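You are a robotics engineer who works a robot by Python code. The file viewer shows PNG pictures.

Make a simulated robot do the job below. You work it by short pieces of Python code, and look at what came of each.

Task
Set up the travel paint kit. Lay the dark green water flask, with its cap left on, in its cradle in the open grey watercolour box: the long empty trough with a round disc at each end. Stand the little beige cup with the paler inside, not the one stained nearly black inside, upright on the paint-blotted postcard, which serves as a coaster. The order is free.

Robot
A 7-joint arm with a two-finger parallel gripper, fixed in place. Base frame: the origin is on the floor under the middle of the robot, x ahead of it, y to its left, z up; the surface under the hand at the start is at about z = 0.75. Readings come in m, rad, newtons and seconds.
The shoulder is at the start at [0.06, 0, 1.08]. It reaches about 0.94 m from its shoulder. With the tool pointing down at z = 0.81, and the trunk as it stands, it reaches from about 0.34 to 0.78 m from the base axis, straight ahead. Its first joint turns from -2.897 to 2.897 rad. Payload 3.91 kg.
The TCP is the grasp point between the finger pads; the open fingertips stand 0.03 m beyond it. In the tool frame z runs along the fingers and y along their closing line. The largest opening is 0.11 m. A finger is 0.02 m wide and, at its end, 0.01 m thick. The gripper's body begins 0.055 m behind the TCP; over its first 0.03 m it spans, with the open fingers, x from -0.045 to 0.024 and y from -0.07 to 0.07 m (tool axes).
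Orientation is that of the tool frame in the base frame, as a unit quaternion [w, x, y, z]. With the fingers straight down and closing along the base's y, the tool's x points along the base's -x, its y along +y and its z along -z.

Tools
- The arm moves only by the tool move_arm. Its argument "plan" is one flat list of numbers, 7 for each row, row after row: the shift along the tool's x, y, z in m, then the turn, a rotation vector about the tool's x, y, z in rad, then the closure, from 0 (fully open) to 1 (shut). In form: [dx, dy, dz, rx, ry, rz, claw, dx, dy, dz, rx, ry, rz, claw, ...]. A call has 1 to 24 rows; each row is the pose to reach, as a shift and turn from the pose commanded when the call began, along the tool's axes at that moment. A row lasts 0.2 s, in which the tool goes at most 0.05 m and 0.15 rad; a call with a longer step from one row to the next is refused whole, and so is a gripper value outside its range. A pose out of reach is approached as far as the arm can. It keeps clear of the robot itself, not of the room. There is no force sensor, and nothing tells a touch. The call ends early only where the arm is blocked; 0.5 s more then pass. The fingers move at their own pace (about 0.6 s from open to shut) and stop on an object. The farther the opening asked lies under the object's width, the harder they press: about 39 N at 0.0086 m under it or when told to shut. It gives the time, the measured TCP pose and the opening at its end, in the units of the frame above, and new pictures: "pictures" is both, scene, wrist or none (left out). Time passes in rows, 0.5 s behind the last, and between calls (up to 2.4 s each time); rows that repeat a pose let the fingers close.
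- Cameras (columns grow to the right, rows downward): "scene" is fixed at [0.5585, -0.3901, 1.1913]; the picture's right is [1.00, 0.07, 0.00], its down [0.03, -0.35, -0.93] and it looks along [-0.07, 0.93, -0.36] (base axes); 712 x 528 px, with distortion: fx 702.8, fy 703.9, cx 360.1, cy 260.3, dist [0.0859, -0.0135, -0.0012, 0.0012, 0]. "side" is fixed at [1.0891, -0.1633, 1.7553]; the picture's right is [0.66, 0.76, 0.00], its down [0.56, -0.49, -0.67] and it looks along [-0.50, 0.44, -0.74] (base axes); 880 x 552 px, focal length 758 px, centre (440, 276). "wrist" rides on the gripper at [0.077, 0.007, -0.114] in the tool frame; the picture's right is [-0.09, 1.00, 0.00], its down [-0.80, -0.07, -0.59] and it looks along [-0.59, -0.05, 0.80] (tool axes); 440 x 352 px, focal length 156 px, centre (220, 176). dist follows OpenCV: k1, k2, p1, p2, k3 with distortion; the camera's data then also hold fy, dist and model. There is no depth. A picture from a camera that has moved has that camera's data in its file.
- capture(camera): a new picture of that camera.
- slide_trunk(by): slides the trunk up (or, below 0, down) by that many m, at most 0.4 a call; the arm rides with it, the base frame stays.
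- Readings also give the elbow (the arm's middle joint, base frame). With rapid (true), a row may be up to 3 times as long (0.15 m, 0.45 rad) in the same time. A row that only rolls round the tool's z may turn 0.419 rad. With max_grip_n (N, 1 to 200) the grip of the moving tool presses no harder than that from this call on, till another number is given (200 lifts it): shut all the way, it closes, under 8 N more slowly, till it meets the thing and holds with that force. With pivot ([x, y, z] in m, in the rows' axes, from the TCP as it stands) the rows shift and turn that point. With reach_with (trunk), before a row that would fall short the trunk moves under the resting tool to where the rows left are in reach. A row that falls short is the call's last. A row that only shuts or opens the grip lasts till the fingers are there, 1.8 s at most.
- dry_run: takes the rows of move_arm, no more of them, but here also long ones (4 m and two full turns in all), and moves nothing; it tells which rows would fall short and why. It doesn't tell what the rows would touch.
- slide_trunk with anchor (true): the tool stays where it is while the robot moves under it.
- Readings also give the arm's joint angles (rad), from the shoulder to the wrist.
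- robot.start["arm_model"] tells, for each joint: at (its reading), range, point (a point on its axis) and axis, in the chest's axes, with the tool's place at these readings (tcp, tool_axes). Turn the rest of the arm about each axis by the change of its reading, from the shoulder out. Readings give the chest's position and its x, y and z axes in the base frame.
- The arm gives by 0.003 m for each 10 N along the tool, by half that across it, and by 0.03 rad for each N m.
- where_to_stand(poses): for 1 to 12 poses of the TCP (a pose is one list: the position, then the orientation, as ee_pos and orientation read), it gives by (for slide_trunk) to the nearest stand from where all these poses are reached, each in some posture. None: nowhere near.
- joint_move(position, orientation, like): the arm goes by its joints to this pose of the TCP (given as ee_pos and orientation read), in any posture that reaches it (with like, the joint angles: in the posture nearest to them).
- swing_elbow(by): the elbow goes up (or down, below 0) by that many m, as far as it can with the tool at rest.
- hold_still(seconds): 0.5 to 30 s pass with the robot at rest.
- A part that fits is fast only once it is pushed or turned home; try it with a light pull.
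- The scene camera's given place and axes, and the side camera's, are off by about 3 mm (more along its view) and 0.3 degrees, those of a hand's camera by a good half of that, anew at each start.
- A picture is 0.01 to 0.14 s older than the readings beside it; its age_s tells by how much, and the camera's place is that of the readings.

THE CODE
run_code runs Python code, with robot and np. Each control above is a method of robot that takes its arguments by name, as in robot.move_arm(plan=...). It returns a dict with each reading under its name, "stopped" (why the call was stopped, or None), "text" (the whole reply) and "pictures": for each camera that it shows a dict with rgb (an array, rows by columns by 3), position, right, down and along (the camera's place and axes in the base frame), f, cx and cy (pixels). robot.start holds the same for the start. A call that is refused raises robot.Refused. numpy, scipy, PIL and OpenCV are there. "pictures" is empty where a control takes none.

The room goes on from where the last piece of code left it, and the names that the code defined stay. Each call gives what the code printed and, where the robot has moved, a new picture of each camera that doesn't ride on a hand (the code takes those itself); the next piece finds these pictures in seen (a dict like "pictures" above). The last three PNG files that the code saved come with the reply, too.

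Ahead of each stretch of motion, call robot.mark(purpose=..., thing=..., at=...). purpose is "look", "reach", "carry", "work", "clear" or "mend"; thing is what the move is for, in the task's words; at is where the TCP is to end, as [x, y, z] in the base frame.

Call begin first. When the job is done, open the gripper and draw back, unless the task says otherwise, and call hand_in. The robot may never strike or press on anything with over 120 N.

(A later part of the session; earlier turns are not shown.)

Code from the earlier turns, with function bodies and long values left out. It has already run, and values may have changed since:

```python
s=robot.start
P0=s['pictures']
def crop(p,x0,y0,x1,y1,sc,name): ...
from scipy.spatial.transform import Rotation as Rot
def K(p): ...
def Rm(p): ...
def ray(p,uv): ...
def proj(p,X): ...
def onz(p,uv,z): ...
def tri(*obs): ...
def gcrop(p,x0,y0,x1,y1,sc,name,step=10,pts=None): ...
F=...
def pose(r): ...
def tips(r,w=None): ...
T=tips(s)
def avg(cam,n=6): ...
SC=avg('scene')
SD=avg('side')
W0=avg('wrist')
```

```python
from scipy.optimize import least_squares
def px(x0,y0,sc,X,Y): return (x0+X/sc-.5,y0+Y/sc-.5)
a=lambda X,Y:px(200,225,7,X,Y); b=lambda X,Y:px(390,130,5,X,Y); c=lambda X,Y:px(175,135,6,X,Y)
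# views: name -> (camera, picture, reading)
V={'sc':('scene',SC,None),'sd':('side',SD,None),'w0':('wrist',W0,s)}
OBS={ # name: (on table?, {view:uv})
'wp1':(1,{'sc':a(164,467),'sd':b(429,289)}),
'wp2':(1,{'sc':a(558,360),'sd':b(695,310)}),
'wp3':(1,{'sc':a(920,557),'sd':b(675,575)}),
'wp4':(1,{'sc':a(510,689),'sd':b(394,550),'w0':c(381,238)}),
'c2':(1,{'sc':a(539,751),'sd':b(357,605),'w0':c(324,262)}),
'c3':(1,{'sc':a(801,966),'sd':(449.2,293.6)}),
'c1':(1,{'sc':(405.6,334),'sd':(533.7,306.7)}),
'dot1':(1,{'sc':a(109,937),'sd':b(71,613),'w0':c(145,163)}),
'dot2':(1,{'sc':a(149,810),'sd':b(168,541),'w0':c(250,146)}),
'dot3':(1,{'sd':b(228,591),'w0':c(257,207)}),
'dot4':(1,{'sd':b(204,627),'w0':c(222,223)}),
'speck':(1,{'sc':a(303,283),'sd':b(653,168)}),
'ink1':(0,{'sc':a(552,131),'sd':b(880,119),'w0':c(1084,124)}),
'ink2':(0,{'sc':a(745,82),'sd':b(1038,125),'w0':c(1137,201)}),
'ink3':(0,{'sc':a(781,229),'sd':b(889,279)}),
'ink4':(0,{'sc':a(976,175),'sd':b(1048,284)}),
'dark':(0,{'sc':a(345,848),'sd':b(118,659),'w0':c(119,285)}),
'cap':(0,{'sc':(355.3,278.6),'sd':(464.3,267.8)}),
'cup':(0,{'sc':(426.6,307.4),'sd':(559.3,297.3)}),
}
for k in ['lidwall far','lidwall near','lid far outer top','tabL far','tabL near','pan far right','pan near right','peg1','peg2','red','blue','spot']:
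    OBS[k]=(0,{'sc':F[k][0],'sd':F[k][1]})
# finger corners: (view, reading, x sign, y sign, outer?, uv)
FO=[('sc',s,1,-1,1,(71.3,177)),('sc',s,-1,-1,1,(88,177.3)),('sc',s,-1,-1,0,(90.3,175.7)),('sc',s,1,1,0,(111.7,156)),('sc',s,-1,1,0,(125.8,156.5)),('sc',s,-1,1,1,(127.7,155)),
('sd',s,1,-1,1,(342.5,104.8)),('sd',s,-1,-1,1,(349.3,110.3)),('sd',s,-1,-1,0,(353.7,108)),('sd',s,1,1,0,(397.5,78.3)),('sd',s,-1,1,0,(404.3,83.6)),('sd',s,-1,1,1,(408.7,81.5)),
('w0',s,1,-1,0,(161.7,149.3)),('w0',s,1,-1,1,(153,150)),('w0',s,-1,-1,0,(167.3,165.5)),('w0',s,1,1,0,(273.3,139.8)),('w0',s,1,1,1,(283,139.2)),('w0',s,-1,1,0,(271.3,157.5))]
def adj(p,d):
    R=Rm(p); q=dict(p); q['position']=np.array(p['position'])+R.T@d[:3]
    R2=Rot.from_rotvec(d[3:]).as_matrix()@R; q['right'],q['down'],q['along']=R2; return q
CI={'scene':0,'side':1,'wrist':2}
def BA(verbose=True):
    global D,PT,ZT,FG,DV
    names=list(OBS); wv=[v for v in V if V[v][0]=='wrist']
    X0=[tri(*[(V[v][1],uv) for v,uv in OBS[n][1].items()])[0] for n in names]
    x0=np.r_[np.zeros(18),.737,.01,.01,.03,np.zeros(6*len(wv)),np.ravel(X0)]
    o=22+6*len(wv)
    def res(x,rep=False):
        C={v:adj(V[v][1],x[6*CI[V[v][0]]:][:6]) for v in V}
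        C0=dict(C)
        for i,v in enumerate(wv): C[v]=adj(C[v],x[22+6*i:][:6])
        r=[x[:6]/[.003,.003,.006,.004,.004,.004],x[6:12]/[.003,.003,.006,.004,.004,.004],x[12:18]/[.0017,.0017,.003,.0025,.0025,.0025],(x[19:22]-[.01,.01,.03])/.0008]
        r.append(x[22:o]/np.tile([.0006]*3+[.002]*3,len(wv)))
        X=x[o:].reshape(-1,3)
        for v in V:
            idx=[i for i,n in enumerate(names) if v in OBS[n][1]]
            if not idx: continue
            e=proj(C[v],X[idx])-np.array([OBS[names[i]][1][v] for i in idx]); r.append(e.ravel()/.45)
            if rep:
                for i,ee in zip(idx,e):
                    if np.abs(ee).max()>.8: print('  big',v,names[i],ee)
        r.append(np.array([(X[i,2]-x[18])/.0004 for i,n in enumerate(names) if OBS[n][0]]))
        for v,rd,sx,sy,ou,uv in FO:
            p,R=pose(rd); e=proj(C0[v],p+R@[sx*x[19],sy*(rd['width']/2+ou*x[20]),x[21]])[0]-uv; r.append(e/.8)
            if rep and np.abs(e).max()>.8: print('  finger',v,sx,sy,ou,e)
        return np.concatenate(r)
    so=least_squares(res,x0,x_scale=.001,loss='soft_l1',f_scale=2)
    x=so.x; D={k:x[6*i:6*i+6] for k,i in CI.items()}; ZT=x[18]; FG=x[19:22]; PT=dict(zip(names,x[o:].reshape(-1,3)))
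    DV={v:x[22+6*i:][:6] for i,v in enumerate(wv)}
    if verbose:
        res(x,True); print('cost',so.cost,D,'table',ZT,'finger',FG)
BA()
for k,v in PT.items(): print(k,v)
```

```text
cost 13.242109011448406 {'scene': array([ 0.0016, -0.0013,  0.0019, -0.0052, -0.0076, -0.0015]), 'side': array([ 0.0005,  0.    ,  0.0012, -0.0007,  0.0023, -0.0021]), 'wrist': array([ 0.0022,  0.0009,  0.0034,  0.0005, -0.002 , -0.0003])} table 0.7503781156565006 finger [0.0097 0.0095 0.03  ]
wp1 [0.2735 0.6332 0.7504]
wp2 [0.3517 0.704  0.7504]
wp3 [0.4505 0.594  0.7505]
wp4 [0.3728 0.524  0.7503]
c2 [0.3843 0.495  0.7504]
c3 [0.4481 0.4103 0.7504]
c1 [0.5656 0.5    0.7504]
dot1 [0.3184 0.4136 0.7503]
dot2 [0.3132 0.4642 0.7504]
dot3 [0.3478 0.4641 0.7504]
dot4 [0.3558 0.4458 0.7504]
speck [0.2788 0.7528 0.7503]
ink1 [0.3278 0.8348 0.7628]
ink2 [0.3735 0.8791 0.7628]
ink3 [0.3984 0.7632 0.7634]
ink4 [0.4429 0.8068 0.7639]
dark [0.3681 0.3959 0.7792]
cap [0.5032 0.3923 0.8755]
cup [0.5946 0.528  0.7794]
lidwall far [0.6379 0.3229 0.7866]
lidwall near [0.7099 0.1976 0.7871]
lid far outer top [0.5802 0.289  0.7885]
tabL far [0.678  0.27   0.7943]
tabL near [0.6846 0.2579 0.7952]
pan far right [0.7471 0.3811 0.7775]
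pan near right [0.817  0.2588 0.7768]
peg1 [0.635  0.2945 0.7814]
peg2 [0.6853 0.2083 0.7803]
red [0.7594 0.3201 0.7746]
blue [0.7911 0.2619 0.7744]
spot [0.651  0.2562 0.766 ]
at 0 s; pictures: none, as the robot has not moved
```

```python
def cal(p,cam): return adj(p,D[cam])
SCc,SDc=cal(SC,'scene'),cal(SD,'side')
def circ(c,n,r,N=72):
    n=np.array(n,float);n/=np.linalg.norm(n); u=np.cross(n,[.3,.5,.81]);u/=np.linalg.norm(u);v=np.cross(n,u)
    t=np.linspace(0,2*np.pi,N,endpoint=False); return np.array(c)+r*(np.outer(np.cos(t),u)+np.outer(np.sin(t),v))
fx,fy=PT['cap'][:2]
prof=[(0,.0168),(.0225,.0195),(.0915,.0195),(.108,.017),(.1245,.0105)]
pts=np.vstack([circ([fx,fy,.7504+h],[0,0,1],r) for h,r in prof])
def bright(p,g=.6):
    return (255*(p['rgb']/255.)**g).astype(np.uint8)
gcrop(bright(SC),325,268,385,385,10,'a.png',pts=proj(SCc,pts))
gcrop(bright(SD),440,255,490,332,14,'b.png',pts=proj(SDc,pts))
u=PT['lidwall near']-PT['lidwall far'];print(u,np.degrees(np.arctan2(u[1],u[0])),np.linalg.norm(u))
u=PT['pan near right']-PT['pan far right'];print(u,np.degrees(np.arctan2(u[1],u[0])),np.linalg.norm(u))
gcrop(SC,460,350,620,480,8,'c.png')
```

```text
[ 0.072  -0.1253  0.0006] -60.11597059141364 0.1444800015143942
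[ 0.0699 -0.1223 -0.0007] -60.25330794684722 0.1408528738523107
at 0 s; pictures: a.png, b.png, c.png
```

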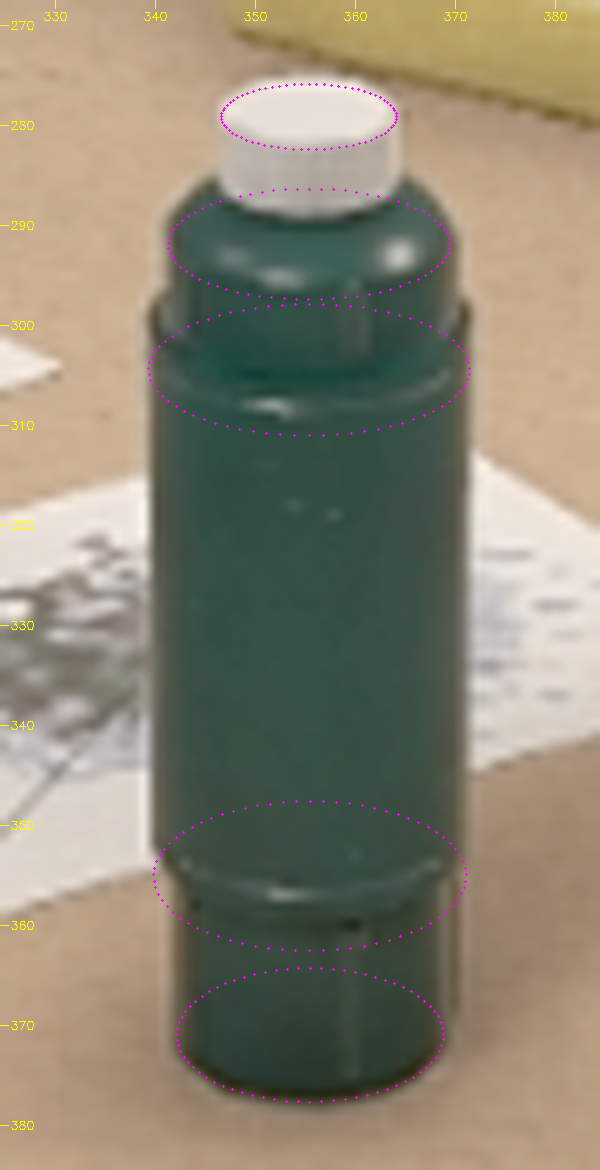

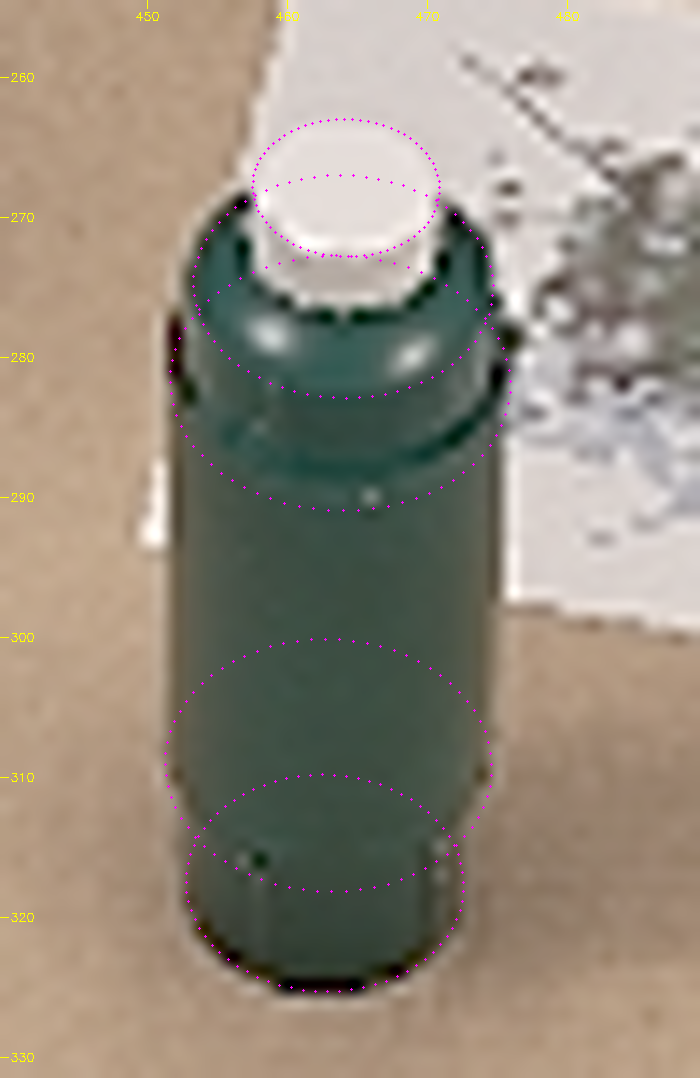

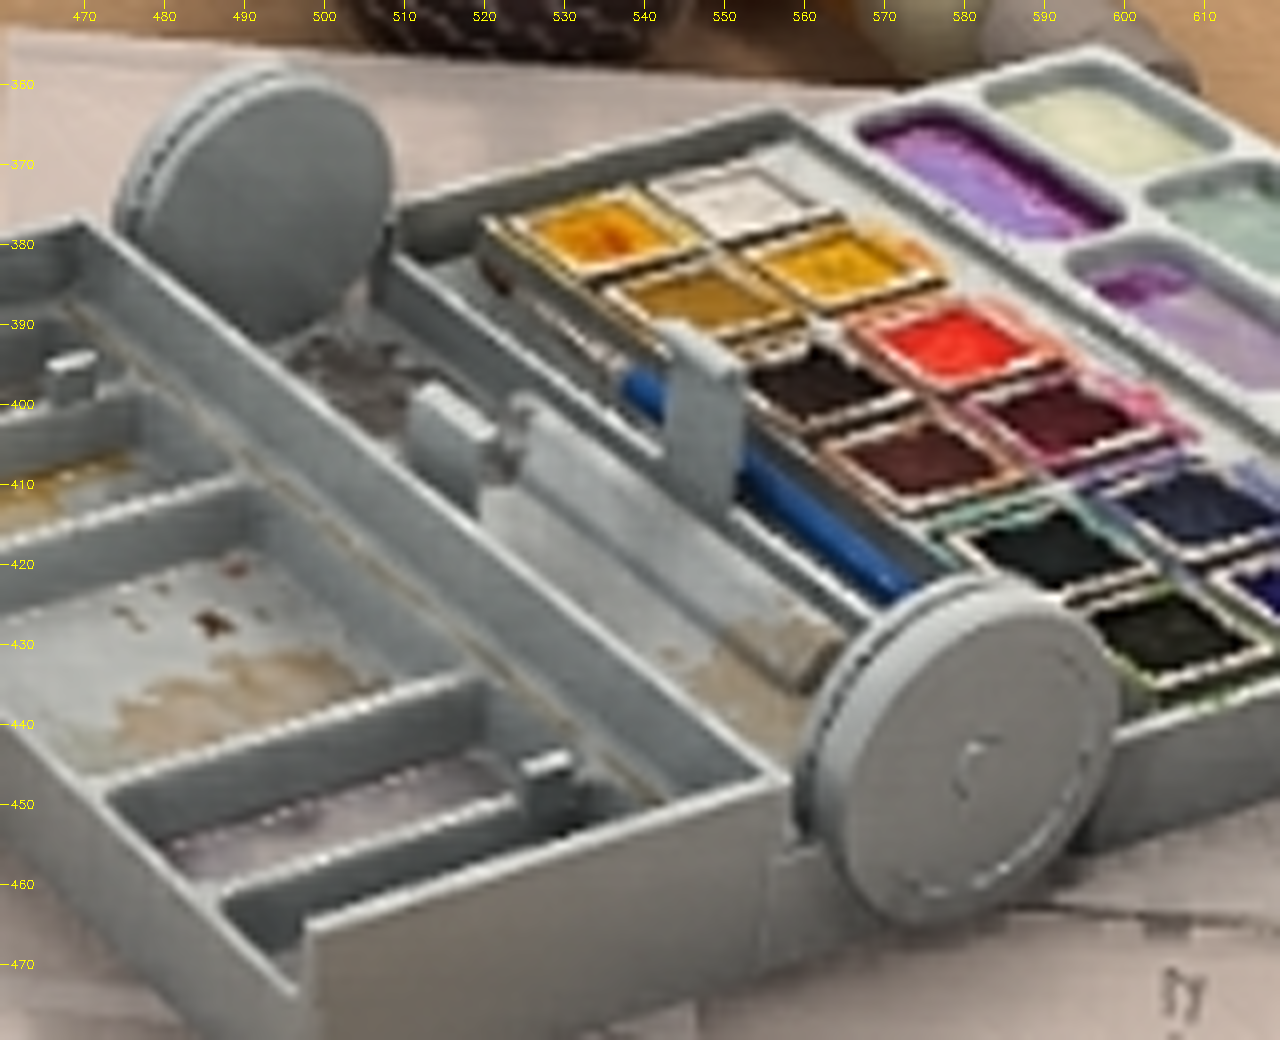

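```python
th=np.radians(-60.15); Tt=np.array([np.cos(th),np.sin(th),0]); Tn=np.array([-np.sin(th),np.cos(th),0]); Z=np.array([0,0,1.])
def tn(X): return np.array([X@Tt,X@Tn,X[2]])
def wn(t,n,z): return t*Tt+n*Tn+z*Z
for k,(aa,bb) in F.items():
    X,e=tri((SCc,aa),(SDc,bb)); print(k,tn(X),e)
A=lambda X,Y:px(460,350,8,X,Y); B=lambda X,Y:px(435,360,9,X,Y)
def fitdisc(obs,x0):
    def res(x):
        r=[]
        for p,uv in obs:
            o,d=ray(p,uv); X=o+d*(x[0]-o@Tt)/(d@Tt); q=tn(X); r.append(np.hypot(q[1]-x[1],q[2]-x[2])-x[3])
        return np.array(r)*1000
    so=least_squares(res,x0,x_scale=.001); return so.x,so.fun
# far disc, inner face outline
o1=[(SCc,A(*q)) for q in [(392,175),(380,235),(345,290),(290,335),(370,110),(310,80),(240,103),(190,160),(162,225)]]+[(SDc,B(*q)) for q in [(600,170),(680,183),(740,222),(765,275),(700,322),(620,312),(545,270),(515,215),(545,180)]]
print('far',fitdisc(o1,[.04,.74,.78,.022]))
o2=[(SCc,A(*q)) for q in [(1120,700),(1100,795),(1040,875),(985,912),(920,925),(860,895),(828,820),(855,720),(920,645),(1010,605),(1085,630)]]+[(SDc,B(*q)) for q in [(340,895),(420,915),(490,965),(517,1015),(460,1050),(380,1037),(300,995),(258,935)]]
print('near',fitdisc(o2,[.18,.74,.78,.022]))
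```

```text
lidwall far [0.0374 0.714  0.7866] [0.0001, 0.0001]
lidwall near [0.182  0.7141 0.7871] [0.0003, 0.0003]
lid near outer top [0.1811 0.6479 0.7855] [0.001, 0.001]
lid far outer top [0.0381 0.6471 0.7885] [0.0001, 0.0001]
tabL far [0.1032 0.7225 0.7943] [0.0001, 0.0001]
tabL near [0.1171 0.7221 0.7952] [0.0001, 0.0001]
tabR far [0.1017 0.7624 0.7942] [0.0018, 0.0018]
tabR near [0.1174 0.7618 0.7949] [0.0004, 0.0004]
pan wall far [0.0438 0.7646 0.7721] [0.0001, 0.0001]
pan far right [0.0412 0.8376 0.7775] [0.0006, 0.0006]
pan near right [0.1822 0.8374 0.7768] [0.0, 0.0]
near disc ctr [0.1838 0.7444 0.7798] [0.0007, 0.0007]
railR near low [0.1441 0.7525 0.7648] [0.0007, 0.0007]
peg1 [0.0607 0.6974 0.7814] [0.0003, 0.0003]
peg2 [0.1604 0.6981 0.7803] [0.0002, 0.0002]
red [0.1004 0.818  0.7745] [0.0003, 0.0003]
blue [0.1666 0.8165 0.7744] [0.0002, 0.0002]
spot [0.1017 0.6921 0.7661] [0.0002, 0.0002]
far (array([0.0431, 0.7435, 0.7837, 0.0211]), array([-0.3961, -0.0883, -0.0896,  0.2757, -0.6279, -0.1097, -0.2065,
       -1.4213, -1.4933, -0.123 ,  1.3062,  1.0442,  0.0842, -0.8126,
       -0.0327,  1.0156,  1.4112,  0.2638]))
near (array([0.1845, 0.7426, 0.7821, 0.022 ]), array([ 0.6512,  1.7229,  1.5866,  1.0173,  0.0095, -0.8751,  0.4601,
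        1.3077,  0.818 , -0.1147, -0.8383, -0.0022,  0.2127, -1.4007,
       -1.0606, -0.9139, -0.9584, -1.0222, -0.5998]))
at 0 s; pictures: none, as the robot has not moved
```

```python
SC2=avg('scene',12);SD2=avg('side',12)
def enh(p,lo=70,hi=230): return np.clip((p['rgb'].astype(float)-lo)/(hi-lo)*255,0,255).astype(np.uint8)
gcrop(enh(SC2,60,200),500,380,575,445,16,'a.png',step=5)
gcrop(enh(SD2,60,250),465,395,520,460,16,'b.png',step=5)
```

```text
at 0 s; pictures: a.png, b.png
```

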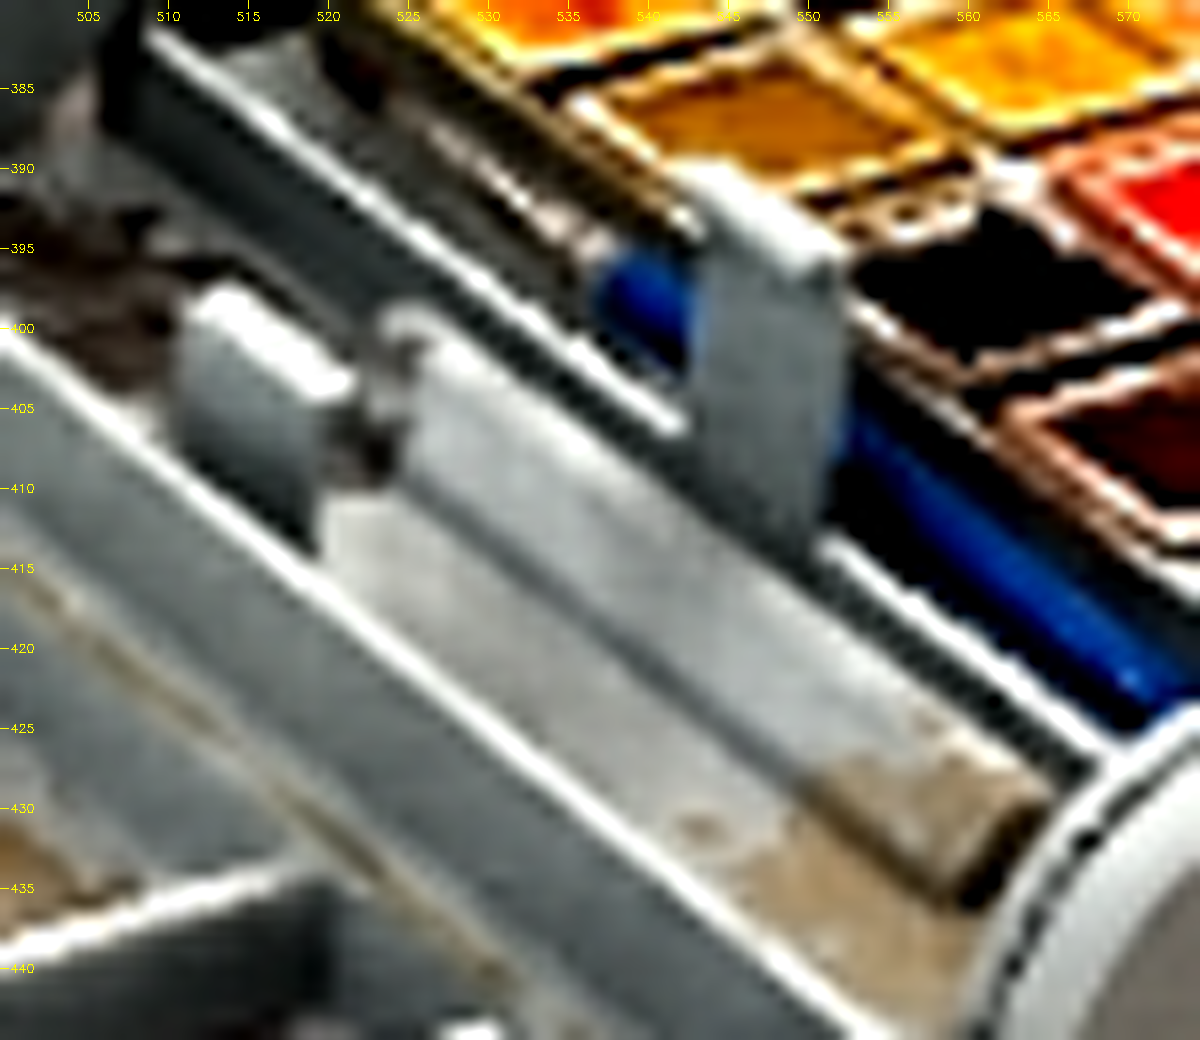

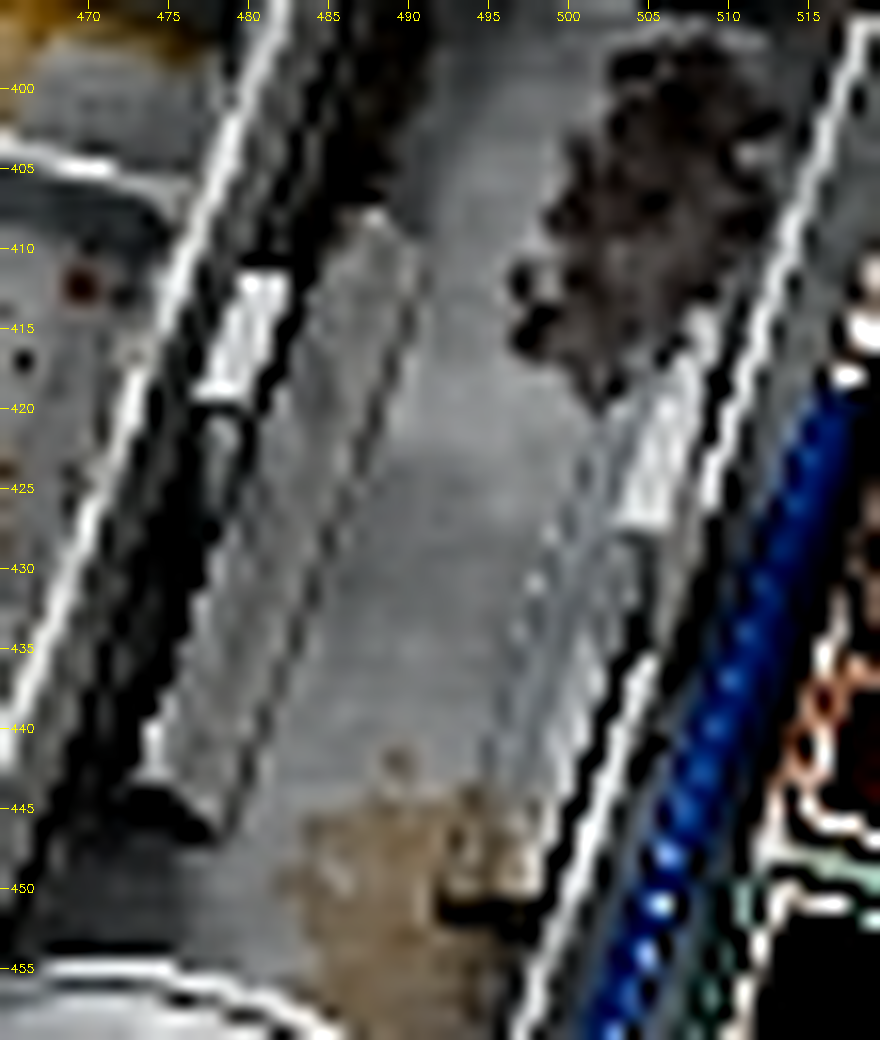

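```python
from scipy.spatial.transform import Slerp
def Rxz(x,z):
    z=np.array(z,float);z/=np.linalg.norm(z);x=np.array(x,float);x=x-z*(x@z);x/=np.linalg.norm(x);return np.c_[x,np.cross(z,x),z]
def quat(R):
    q=Rot.from_matrix(R).as_quat(); return [q[3],q[0],q[1],q[2]]
def rows(path,base):
    p0,R0=base; out=[]
    for p,R,c in path: out+=list(R0.T@(p-p0))+list(Rot.from_matrix(R0.T@R).as_rotvec())+[c]
    return [float(v) for v in out]
def steps(path,base):
    pp,RR=base; m=[]
    for p,R,c in path:
        m.append((np.linalg.norm(p-pp),Rot.from_matrix(RR.T@R).magnitude())); pp,RR=p,R
    return np.array(m)
def ease(N,a=.2):
    t=np.linspace(0,1,2001); v=np.minimum(1,np.minimum(t,1-t)/a+.15); S=np.cumsum(v);S=(S-S[0])/(S[-1]-S[0]); return np.interp(np.arange(1,N+1)/N,t,S)
def bez(P,u):
    P=[np.array(p,float) for p in P]
    while len(P)>1: P=[(1-u)*a_+u*b_ for a_,b_ in zip(P[:-1],P[1:])]
    return P[0]
def slerp(R0,R1,u): return R0@Rot.from_rotvec(u*Rot.from_matrix(R0.T@R1).as_rotvec()).as_matrix()
cl=lambda w:1-w/.11
FL=np.array([.5033,.3923,.7504])
psi=np.radians(-45); ap=np.array([np.cos(psi),np.sin(psi),0])
Rg=Rxz(Z,ap); pg=FL+.086*Z-.025*ap
ppre=pg-.05*ap
cmd=pose(s); cmd=(cmd[0],Rxz([-1,0,0],[0,0,-1]))
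U=ease(22,.15)
path1=[(bez([cmd[0],[.30,.53,.98],ppre-.07*ap+.01*Z,ppre],u),slerp(cmd[1],Rg,u),cl(.11-.03*u)) for u in U]
print(steps(path1,cmd).max(0))
sh=np.array([.06,0,1.08])
for p,R,c_ in path1[::2]:
    w=p-.205*R[:,2]; print(p,R[:,2],R[:,1],w,round(np.linalg.norm(w-sh),3))
print(robot.dry_run(plan=rows(path1+[(pg,Rg,.3)],cmd))['text'])
for phi in (0,3,5,7):
    f=np.radians(phi); zz=-np.cos(f)*Z-np.sin(f)*Tn; Rp=Rxz(Tt,zz); pp=wn(.133,.7423,.791)-.025*zz
    print(phi,np.linalg.norm(pp-.205*zz-sh),robot.where_to_stand(poses=[list(pp)+quat(Rp),list(pp+.05*Z)+quat(Rp)])['text'])
```

```text
[0.021  0.1322]
[0.177  0.4859 1.0142] [-0.0109 -0.0273 -0.9996] [-0.0273  0.9993 -0.027 ] [0.1792 0.4915 1.2191] 0.525
[0.206  0.4946 1.0036] [-0.0536 -0.1665 -0.9846] [-0.1665  0.9737 -0.1556] [0.217  0.5287 1.2055] 0.566
[0.2428 0.502  0.9855] [-0.0785 -0.3515 -0.9329] [-0.3515  0.8854 -0.304 ] [0.2589 0.5741 1.1768] 0.615
[0.2776 0.5052 0.964 ] [-0.0659 -0.5253 -0.8484] [-0.5253  0.7411 -0.4181] [0.2912 0.6129 1.1379] 0.658
[0.3102 0.5045 0.9405] [-0.0168 -0.6758 -0.7369] [-0.6758  0.5508 -0.4898] [0.3137 0.6431 1.0916] 0.691
[0.3405 0.5004 0.9164] [ 0.0655 -0.7926 -0.6062] [-0.7926  0.3277 -0.5142] [0.3271 0.6629 1.0406] 0.716
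[0.3683 0.4934 0.8931] [ 0.1753 -0.8676 -0.4653] [-0.8676  0.0873 -0.4895] [0.3324 0.6712 0.9885] 0.73
[0.3935 0.4838 0.872 ] [ 0.3049 -0.8955 -0.3242] [-0.8955 -0.1537 -0.4176] [0.331  0.6673 0.9385] 0.734
[0.4159 0.472  0.8545] [ 0.4453 -0.8744 -0.1925] [-0.8744 -0.3785 -0.3034] [0.3246 0.6513 0.894 ] 0.727
[0.4353 0.4586 0.8421] [ 0.5868 -0.8058 -0.0794] [-0.8058 -0.5715 -0.1549] [0.315  0.6238 0.8584] 0.709
[0.448  0.4476 0.8369] [ 0.6879 -0.7257 -0.0115] [-0.7257 -0.6875 -0.0267] [0.3069 0.5964 0.8393] 0.689
would fall short: row 12, 13, 14, 15, 16 (row 12: joint 6 at its end (1 is at the shoulder); short by 0.005 m and 0.035 rad; another posture of the arm reaches the last pose; with reach_with the robot looks for a place from which the rows are in reach)
0 0.700412084432396 by: None
3 0.7123039886929012 by: None
5 0.7202476143692778 by: None
7 0.7281922233773904 by: None
at 0 s; pictures: scene, side
```

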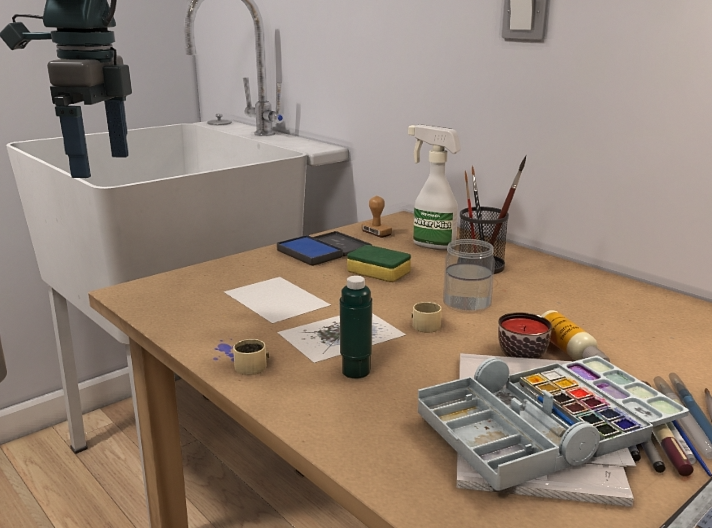

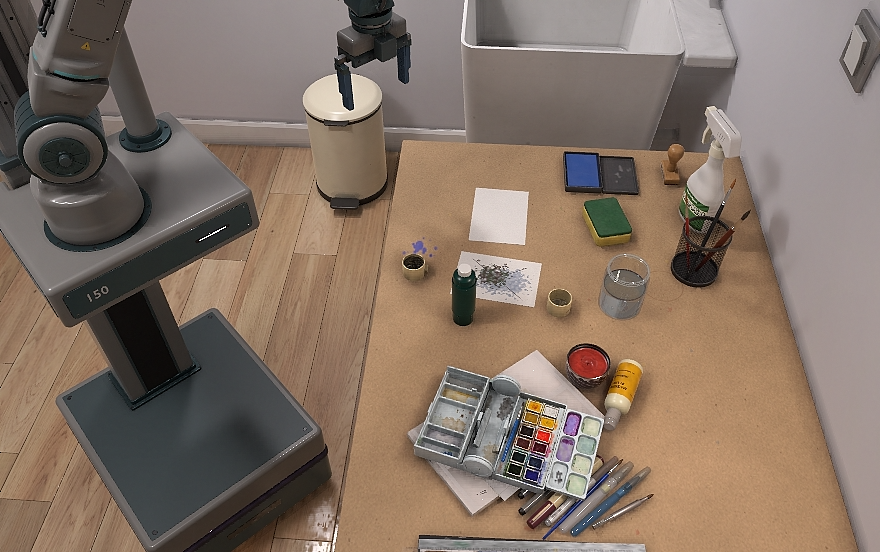

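```python
Rz=lambda a_:Rot.from_rotvec([0,0,a_]).as_matrix()
def Rtool(yaw,pitch,roll=0):
    # yaw: heading of tool x when the tool points down; pitch: 0 down, 90 level
    y=np.radians(yaw);p_=np.radians(pitch); h=np.array([np.cos(y),np.sin(y),0])
    R=Rxz(h*np.cos(p_)+Z*np.sin(p_),-Z*np.cos(p_)+h*np.sin(p_))
    return R@Rot.from_rotvec([np.radians(roll),0,0]).as_matrix()
print(Rtool(-60.15,0,5)[:,2]@Tn)
for P,R in [([.6,.2,.85],Rtool(-60,0)),([.68,.25,.85],Rtool(-60,0)),(wn(.133,.7423,.816),Rtool(-60,0)),(pg,Rg)]:
    print(robot.where_to_stand(poses=[[float(v) for v in list(P)+quat(R)]]))
for phi in (0,3,5,7):
    f=np.radians(phi); zz=-np.cos(f)*Z-np.sin(f)*Tn; Rp=Rxz(Tt,zz); pp=wn(.133,.7423,.791)-.025*zz
    print(phi,robot.dry_run(plan=rows([(np.array([.5,.35,.95]),Rtool(-120,0),.5),(pp+.05*Z,Rp,.5),(pp,Rp,.5)],cmd))['text'])
```

```text
0.08715574274765818
{'stopped': None, 'text': 'by: 0.0', 'by': 0.0, 'pictures': {}}
{'stopped': None, 'text': 'by: 0.0', 'by': 0.0, 'pictures': {}}
{'stopped': None, 'text': 'by: None', 'by': None, 'pictures': {}}
{'stopped': None, 'text': 'by: -0.2', 'by': -0.2, 'pictures': {}}
0 every row is in reach
3 every row is in reach
5 every row is in reach
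7 every row is in reach
at 0 s; pictures: scene, side
```

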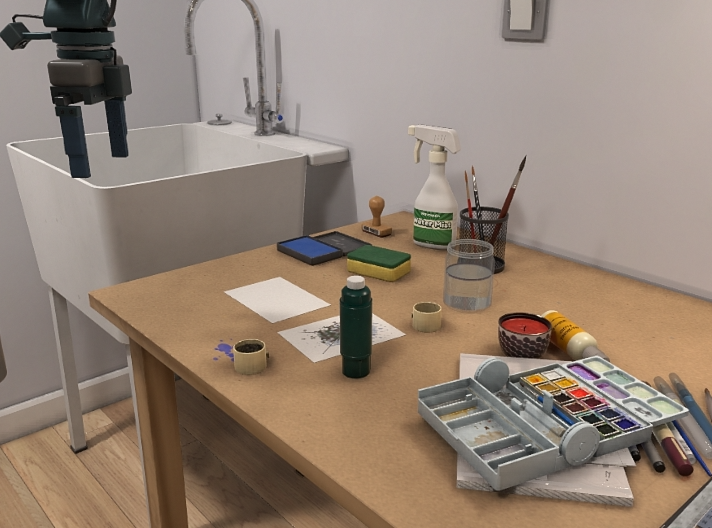

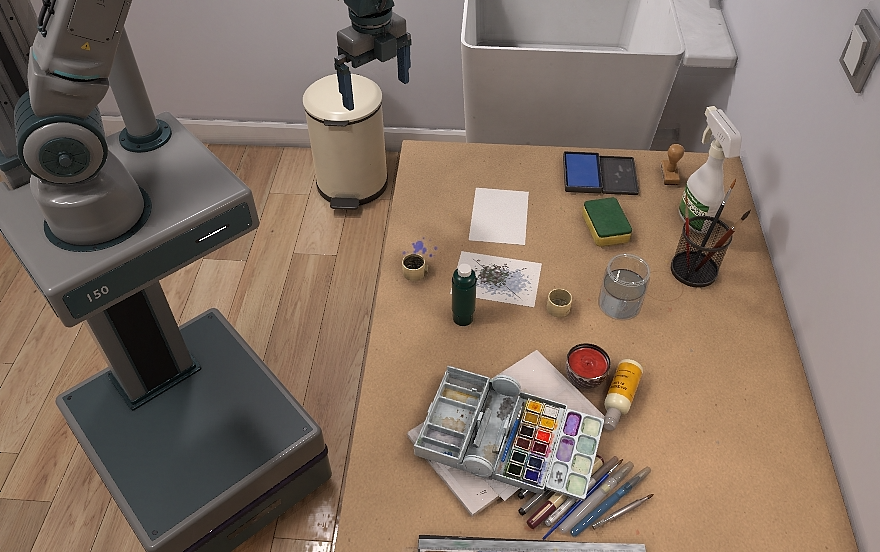

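```python
AM=s['arm_model']; q0=np.array(AM['at']); AP=np.array(AM['point']); AX=np.array(AM['axis']); RG=np.array(AM['range'])
def fk(q,ch=np.array([0,0,1.0796])):
    R=np.eye(3);t=np.zeros(3);P=[];Ax=[]
    for i in range(7):
        P.append(R@AP[i]+t+ch);Ax.append(R@AX[i])
        Ri=Rot.from_rotvec(AX[i]/np.linalg.norm(AX[i])*(q[i]-q0[i])).as_matrix()
        t=t+R@(AP[i]-Ri@AP[i]);R=R@Ri
    return R@np.array(AM['tcp'])+t+ch,R@np.array(AM['tool_axes']).T,np.array(P),np.array(Ax)
def follow(q,path,ch=np.array([0,0,1.0796])):
    q=np.array(q,float);Q=[]
    for p,R,_ in path:
        for it in range(30):
            pp,RR,P,Ax=fk(q,ch); e=np.r_[p-pp,Rot.from_matrix(R@RR.T).as_rotvec()]
            J=np.r_[np.cross(Ax,pp-P).T,Ax.T]; q=q+.5*J.T@np.linalg.solve(J@J.T+1e-5*np.eye(6),e)
        Q.append(q.copy())
    return np.array(Q)
def sample(fn,vmax=.04,wmax=.14,a=.15,N=None):
    us=np.linspace(0,1,400); Ps=[fn(u) for u in us]
    m=steps(Ps[1:],Ps[0][:2]); ds=np.hypot(m[:,0]/vmax,m[:,1]/wmax)+1e-9; S=np.r_[0,np.cumsum(ds)]
    if N is None: N=int(np.ceil(S[-1]/(1-a*.75)))
    return [fn(np.interp(e*S[-1],S,us)) for e in ease(N,a)]
PSI=-35; ap=np.array([np.cos(np.radians(PSI)),np.sin(np.radians(PSI)),0])
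Rg=Rtool(PSI,90); pg=FL+.086*Z-.025*ap
ppre=pg-.045*ap+.014*Z
def f1(u): return (bez([cmd[0],[.24,.44,1.0],ppre-.06*ap+.05*Z,ppre],u),Rtool(180+(180+PSI)*(1-(1-u)**1.4),80*u**1.6),cl(.11-.035*u))
path1=sample(f1,wmax=.148,a=.1,N=24); print(len(path1),steps(path1,cmd).max(0))
Q=follow(s['joint angles'],path1+[(pg,Rg,0)])
for q in Q[::3]:
    _,_,P,_=fk(q); print(q,P[3],P[5],round(np.linalg.norm(P[5]-sh),3))
print(robot.dry_run(plan=rows(path1[1::2]+[(pg,Rg,.3)],cmd))['text'])
```

```text
24 [0.0168 0.1407]
[-1.2456  0.4457  0.1183  1.794  -0.0628  0.9063  1.3401] [0.119  0.1884 1.4064] [0.1744 0.4819 1.2202] 0.515
[-1.1015  0.4703  0.2092  1.7933 -0.0698  0.9223  0.8951] [0.1458 0.1862 1.4017] [0.2107 0.4747 1.2108] 0.515
[-0.9707  0.5611  0.2905  1.7118 -0.1112  1.0329  0.4533] [0.1826 0.198  1.3822] [0.2571 0.4853 1.1929] 0.536
[-0.9162  0.6973  0.3293  1.5657 -0.2295  1.2131  0.0947] [0.2156 0.2224 1.348 ] [0.2958 0.5128 1.1659] 0.571
[-0.9337  0.8441  0.3228  1.406  -0.4123  1.3953 -0.2057] [0.2335 0.2542 1.3054] [0.3162 0.5468 1.1281] 0.606
[-0.9947  0.973   0.2728  1.2968 -0.6445  1.5058 -0.4561] [0.2337 0.2858 1.2635] [0.3154 0.5731 1.0773] 0.627
[-1.0761  1.0756  0.1784  1.2832 -0.91    1.5142 -0.6046] [0.2212 0.3127 1.2276] [0.2993 0.5788 1.0108] 0.63
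[-1.1716  1.1879  0.0348  1.3307 -1.1819  1.4949 -0.5889] [0.2013 0.338  1.1866] [0.2819 0.5589 0.9247] 0.621
[-1.1942  1.3618 -0.1224  1.2745 -1.3307  1.5694 -0.5198] [0.2039 0.3509 1.1219] [0.3149 0.5243 0.8364] 0.632
every row is in reach
at 0 s; pictures: scene, side
```

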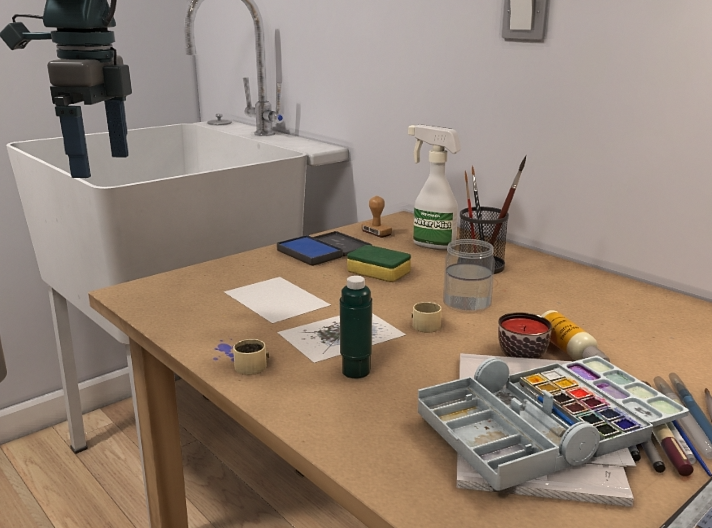

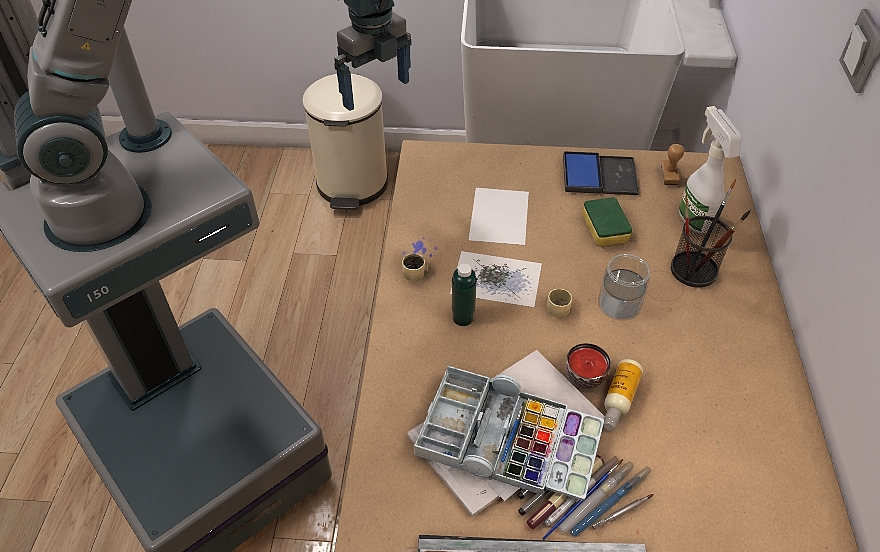

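```python
LOG=[]
def go(path,pictures='wrist',**kw):
    global cmd,last
    m=steps(path,cmd).max(0); assert m[0]<=.05 and m[1]<=.15,m
    r=robot.move_arm(plan=rows(path,cmd),pictures=pictures,**kw)
    cmd=path[-1][:2]; last=r; LOG.append(r)
    p,R=pose(r); print(r['text']); print('stopped',r['stopped'],'err',p-cmd[0],Rot.from_matrix(R@cmd[1].T).as_rotvec())
    return r
path1=[(p,R,0 if i<12 else cl(.075)) for i,(p,R,_) in enumerate(path1)]
robot.mark(purpose='reach',thing='dark green water flask',at=[float(v) for v in pg])
r1=go(path1)
W1=avg('wrist',4);SC1=avg('scene',4);SD1=avg('side',4)
gcrop(W1,0,0,440,260,3,'a.png',step=20)
```

```text
clock: 5.3
ee_pos: [0.4448, 0.4329, 0.8511]
orientation: [0.192, 0.731, -0.23, 0.614]
width: 0.0749
joint angles: [-1.213, 1.251, -0.035, 1.333, -1.262, 1.52, -0.546]
elbow: [0.1905, 0.3496, 1.1632]
joints allow a turn about the tool's z of: [4.538, -2.443]
trunk travel left (down, up): [-0.525, 0.085]
chest position: [-0.0003, 0.0, 1.0797]
chest axes: [[1.0, 0.0, -0.0001], [0.0, 1.0, -0.0001], [0.0001, 0.0001, 1.0]]
stopped None err [-0.0012  0.0004  0.0007] [ 0.0012 -0.0014  0.0027]
at 5 s; pictures: scene, side, a.png
```

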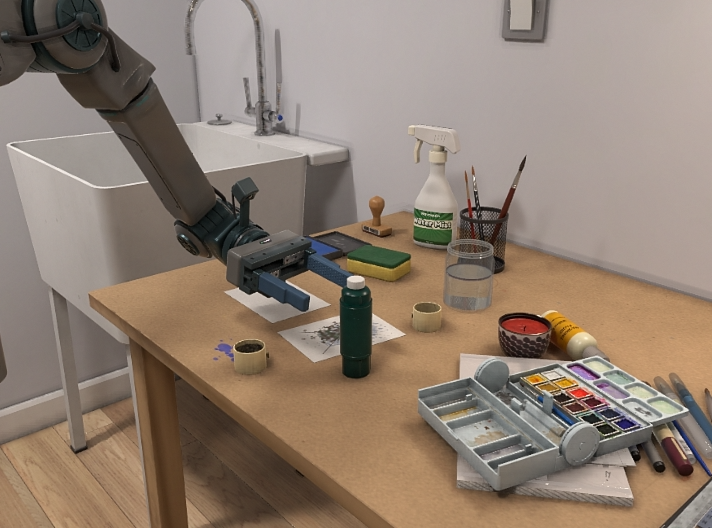

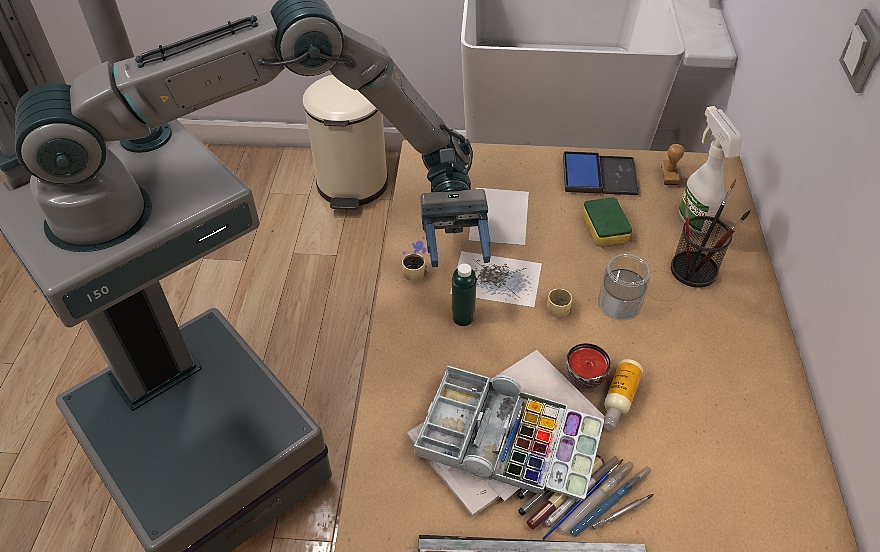

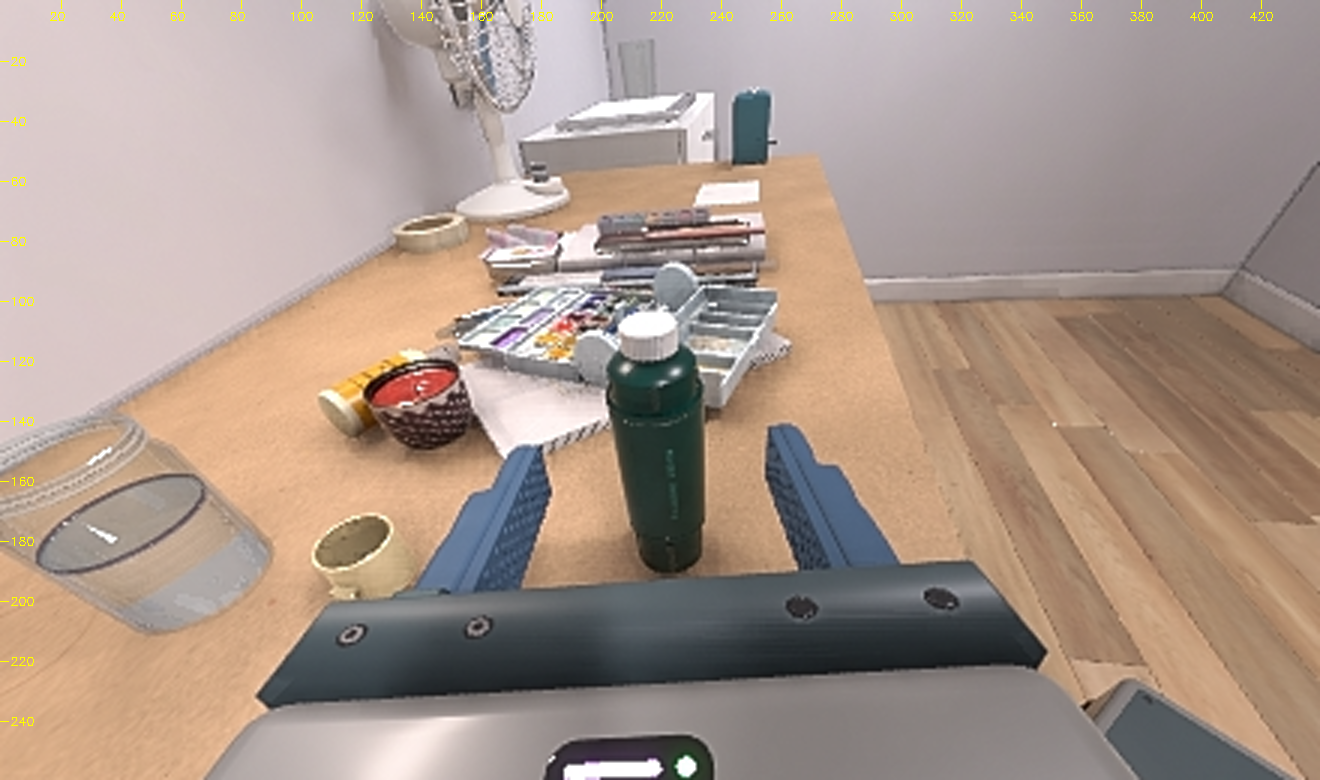

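```python
T=tips(r1)
prof=[(0,.0168),(.027,.0193),(.096,.0193),(.1255,.0105)]
def flask(base,axis,N=48): return np.vstack([circ(base+h*np.array(axis),axis,r,N) for h,r in prof])
gcrop(bright(SC1),270,245,380,325,11,'a.png',step=5,pts=proj(cal(SC1,'scene'),T))
gcrop(bright(SD1),415,225,505,285,13,'b.png',step=5,pts=proj(cal(SD1,'side'),T))
gcrop(bright(W1,.8),95,95,275,205,7,'c.png',pts=proj(cal(W1,'wrist'),np.vstack([T,flask(FL,Z),circ(PT['cup'],Z,.019)])))
```

```text
at 5 s; pictures: a.png, b.png, c.png
```

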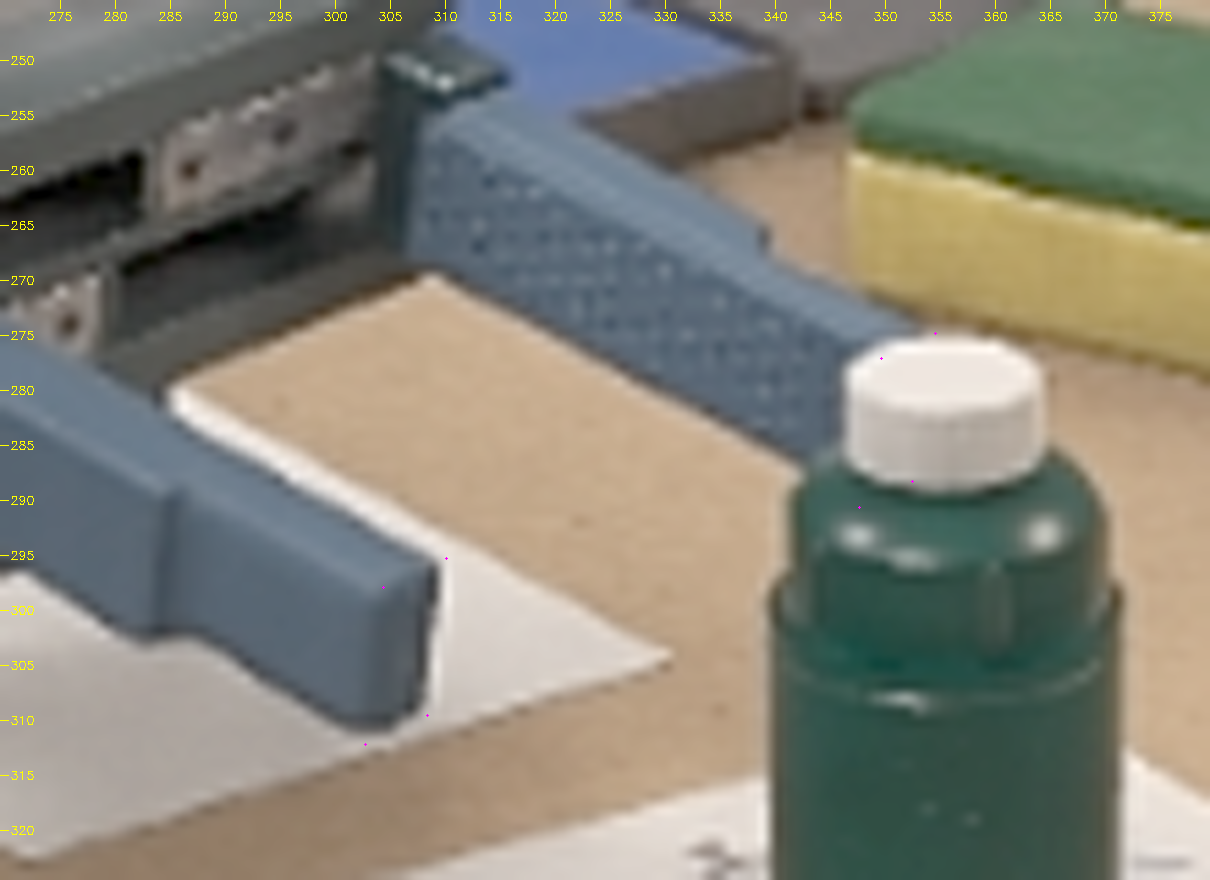

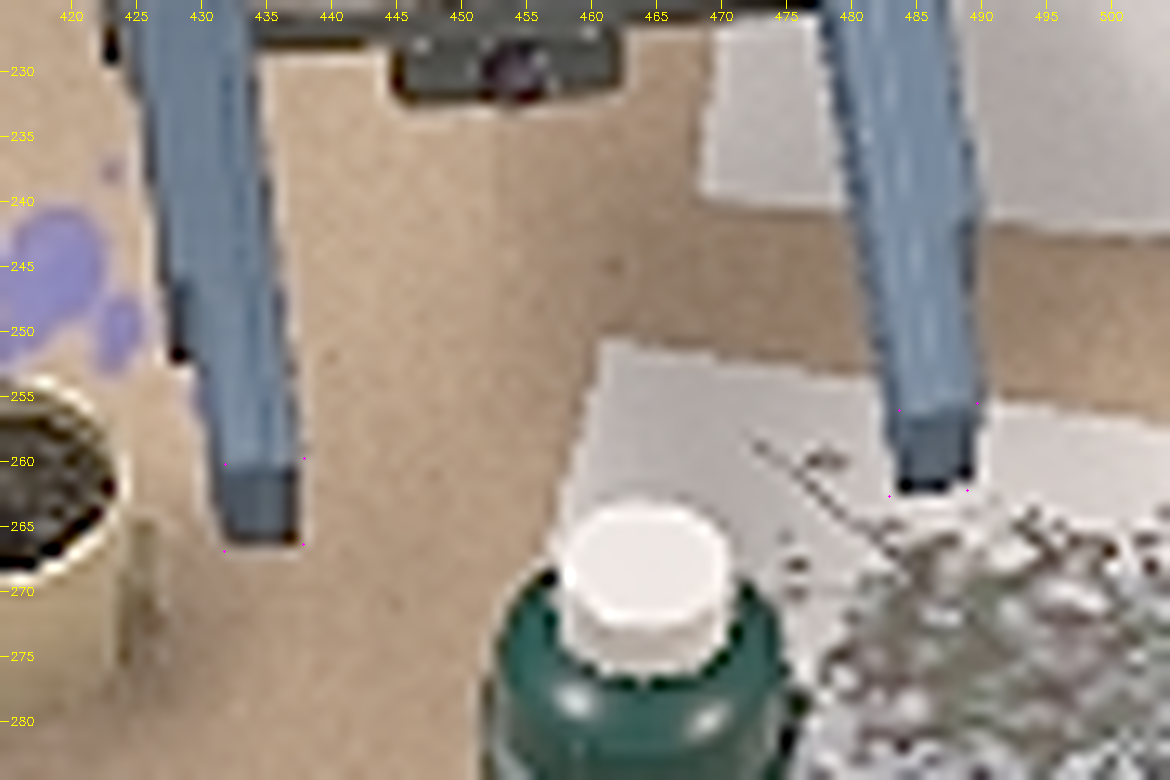

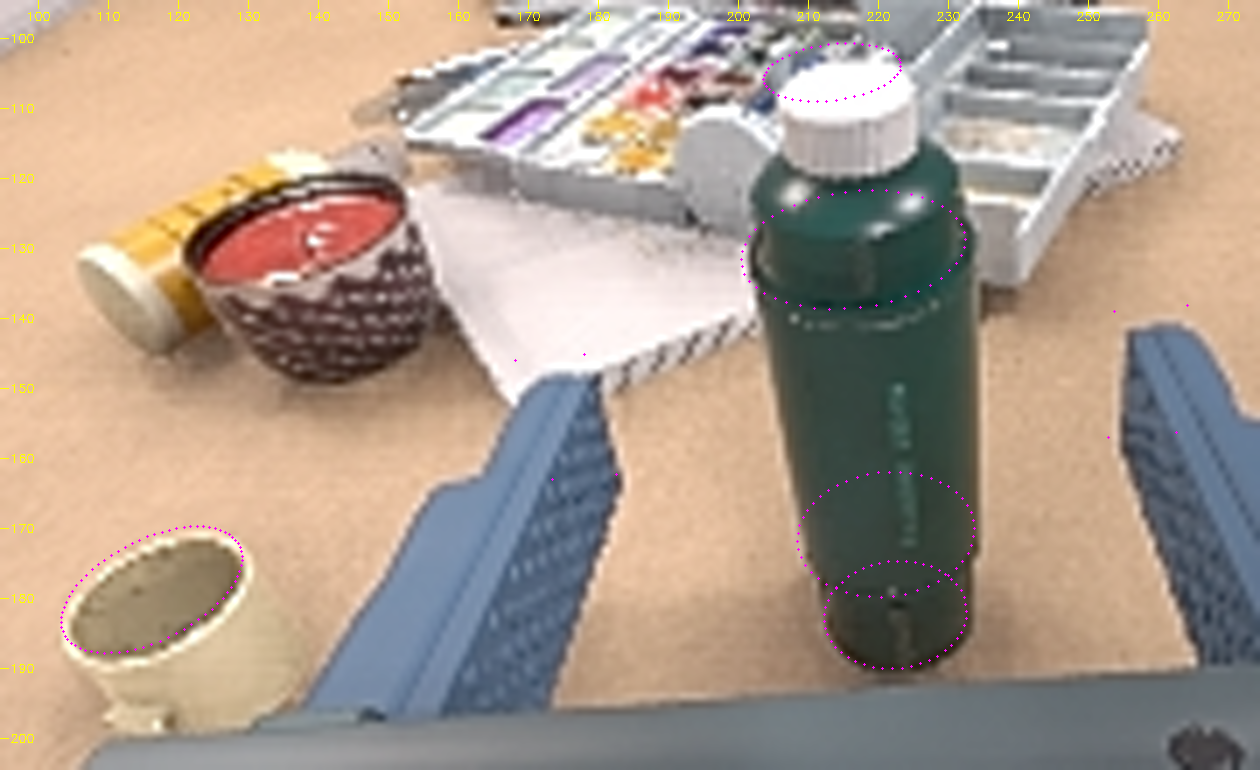

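```python
def intool(W,r):
    p,R=pose(r); return R.T@(W['position']-p),(Rm(W)@R)
for W,r in[(P0['wrist'],s),(W0,s),(r1['pictures']['wrist'],r1),(W1,r1)]: print(*intool(W,r),W['f'],W['cx'],W['cy'])
for r in (s,r1): print(fk(r['joint angles'],np.array(r['chest position']))[0],pose(r)[0])
```

```text
[ 0.0792  0.007  -0.114 ] [[-0.0886  0.9961 -0.0004]
 [-0.7991 -0.0713 -0.597 ]
 [-0.5947 -0.0525  0.8022]] 155.5 220.0 176.0
[ 0.0792  0.007  -0.114 ] [[-0.0886  0.9961 -0.0004]
 [-0.7991 -0.0713 -0.597 ]
 [-0.5947 -0.0525  0.8022]] 155.5 220.0 176.0
[ 0.0765  0.0082 -0.1149] [[-0.0879  0.9961  0.0019]
 [-0.8009 -0.0695 -0.5947]
 [-0.5923 -0.0538  0.8039]] 155.5 220.0 176.0
[ 0.0765  0.0082 -0.1149] [[-0.0879  0.9961  0.0019]
 [-0.8009 -0.0695 -0.5947]
 [-0.5923 -0.0538  0.8039]] 155.5 220.0 176.0
[0.1691 0.4839 1.0152] [0.171  0.4838 1.0159]
[0.4444 0.4328 0.8515] [0.4448 0.4329 0.8511]
at 5 s; pictures: none, as the robot has not moved
```

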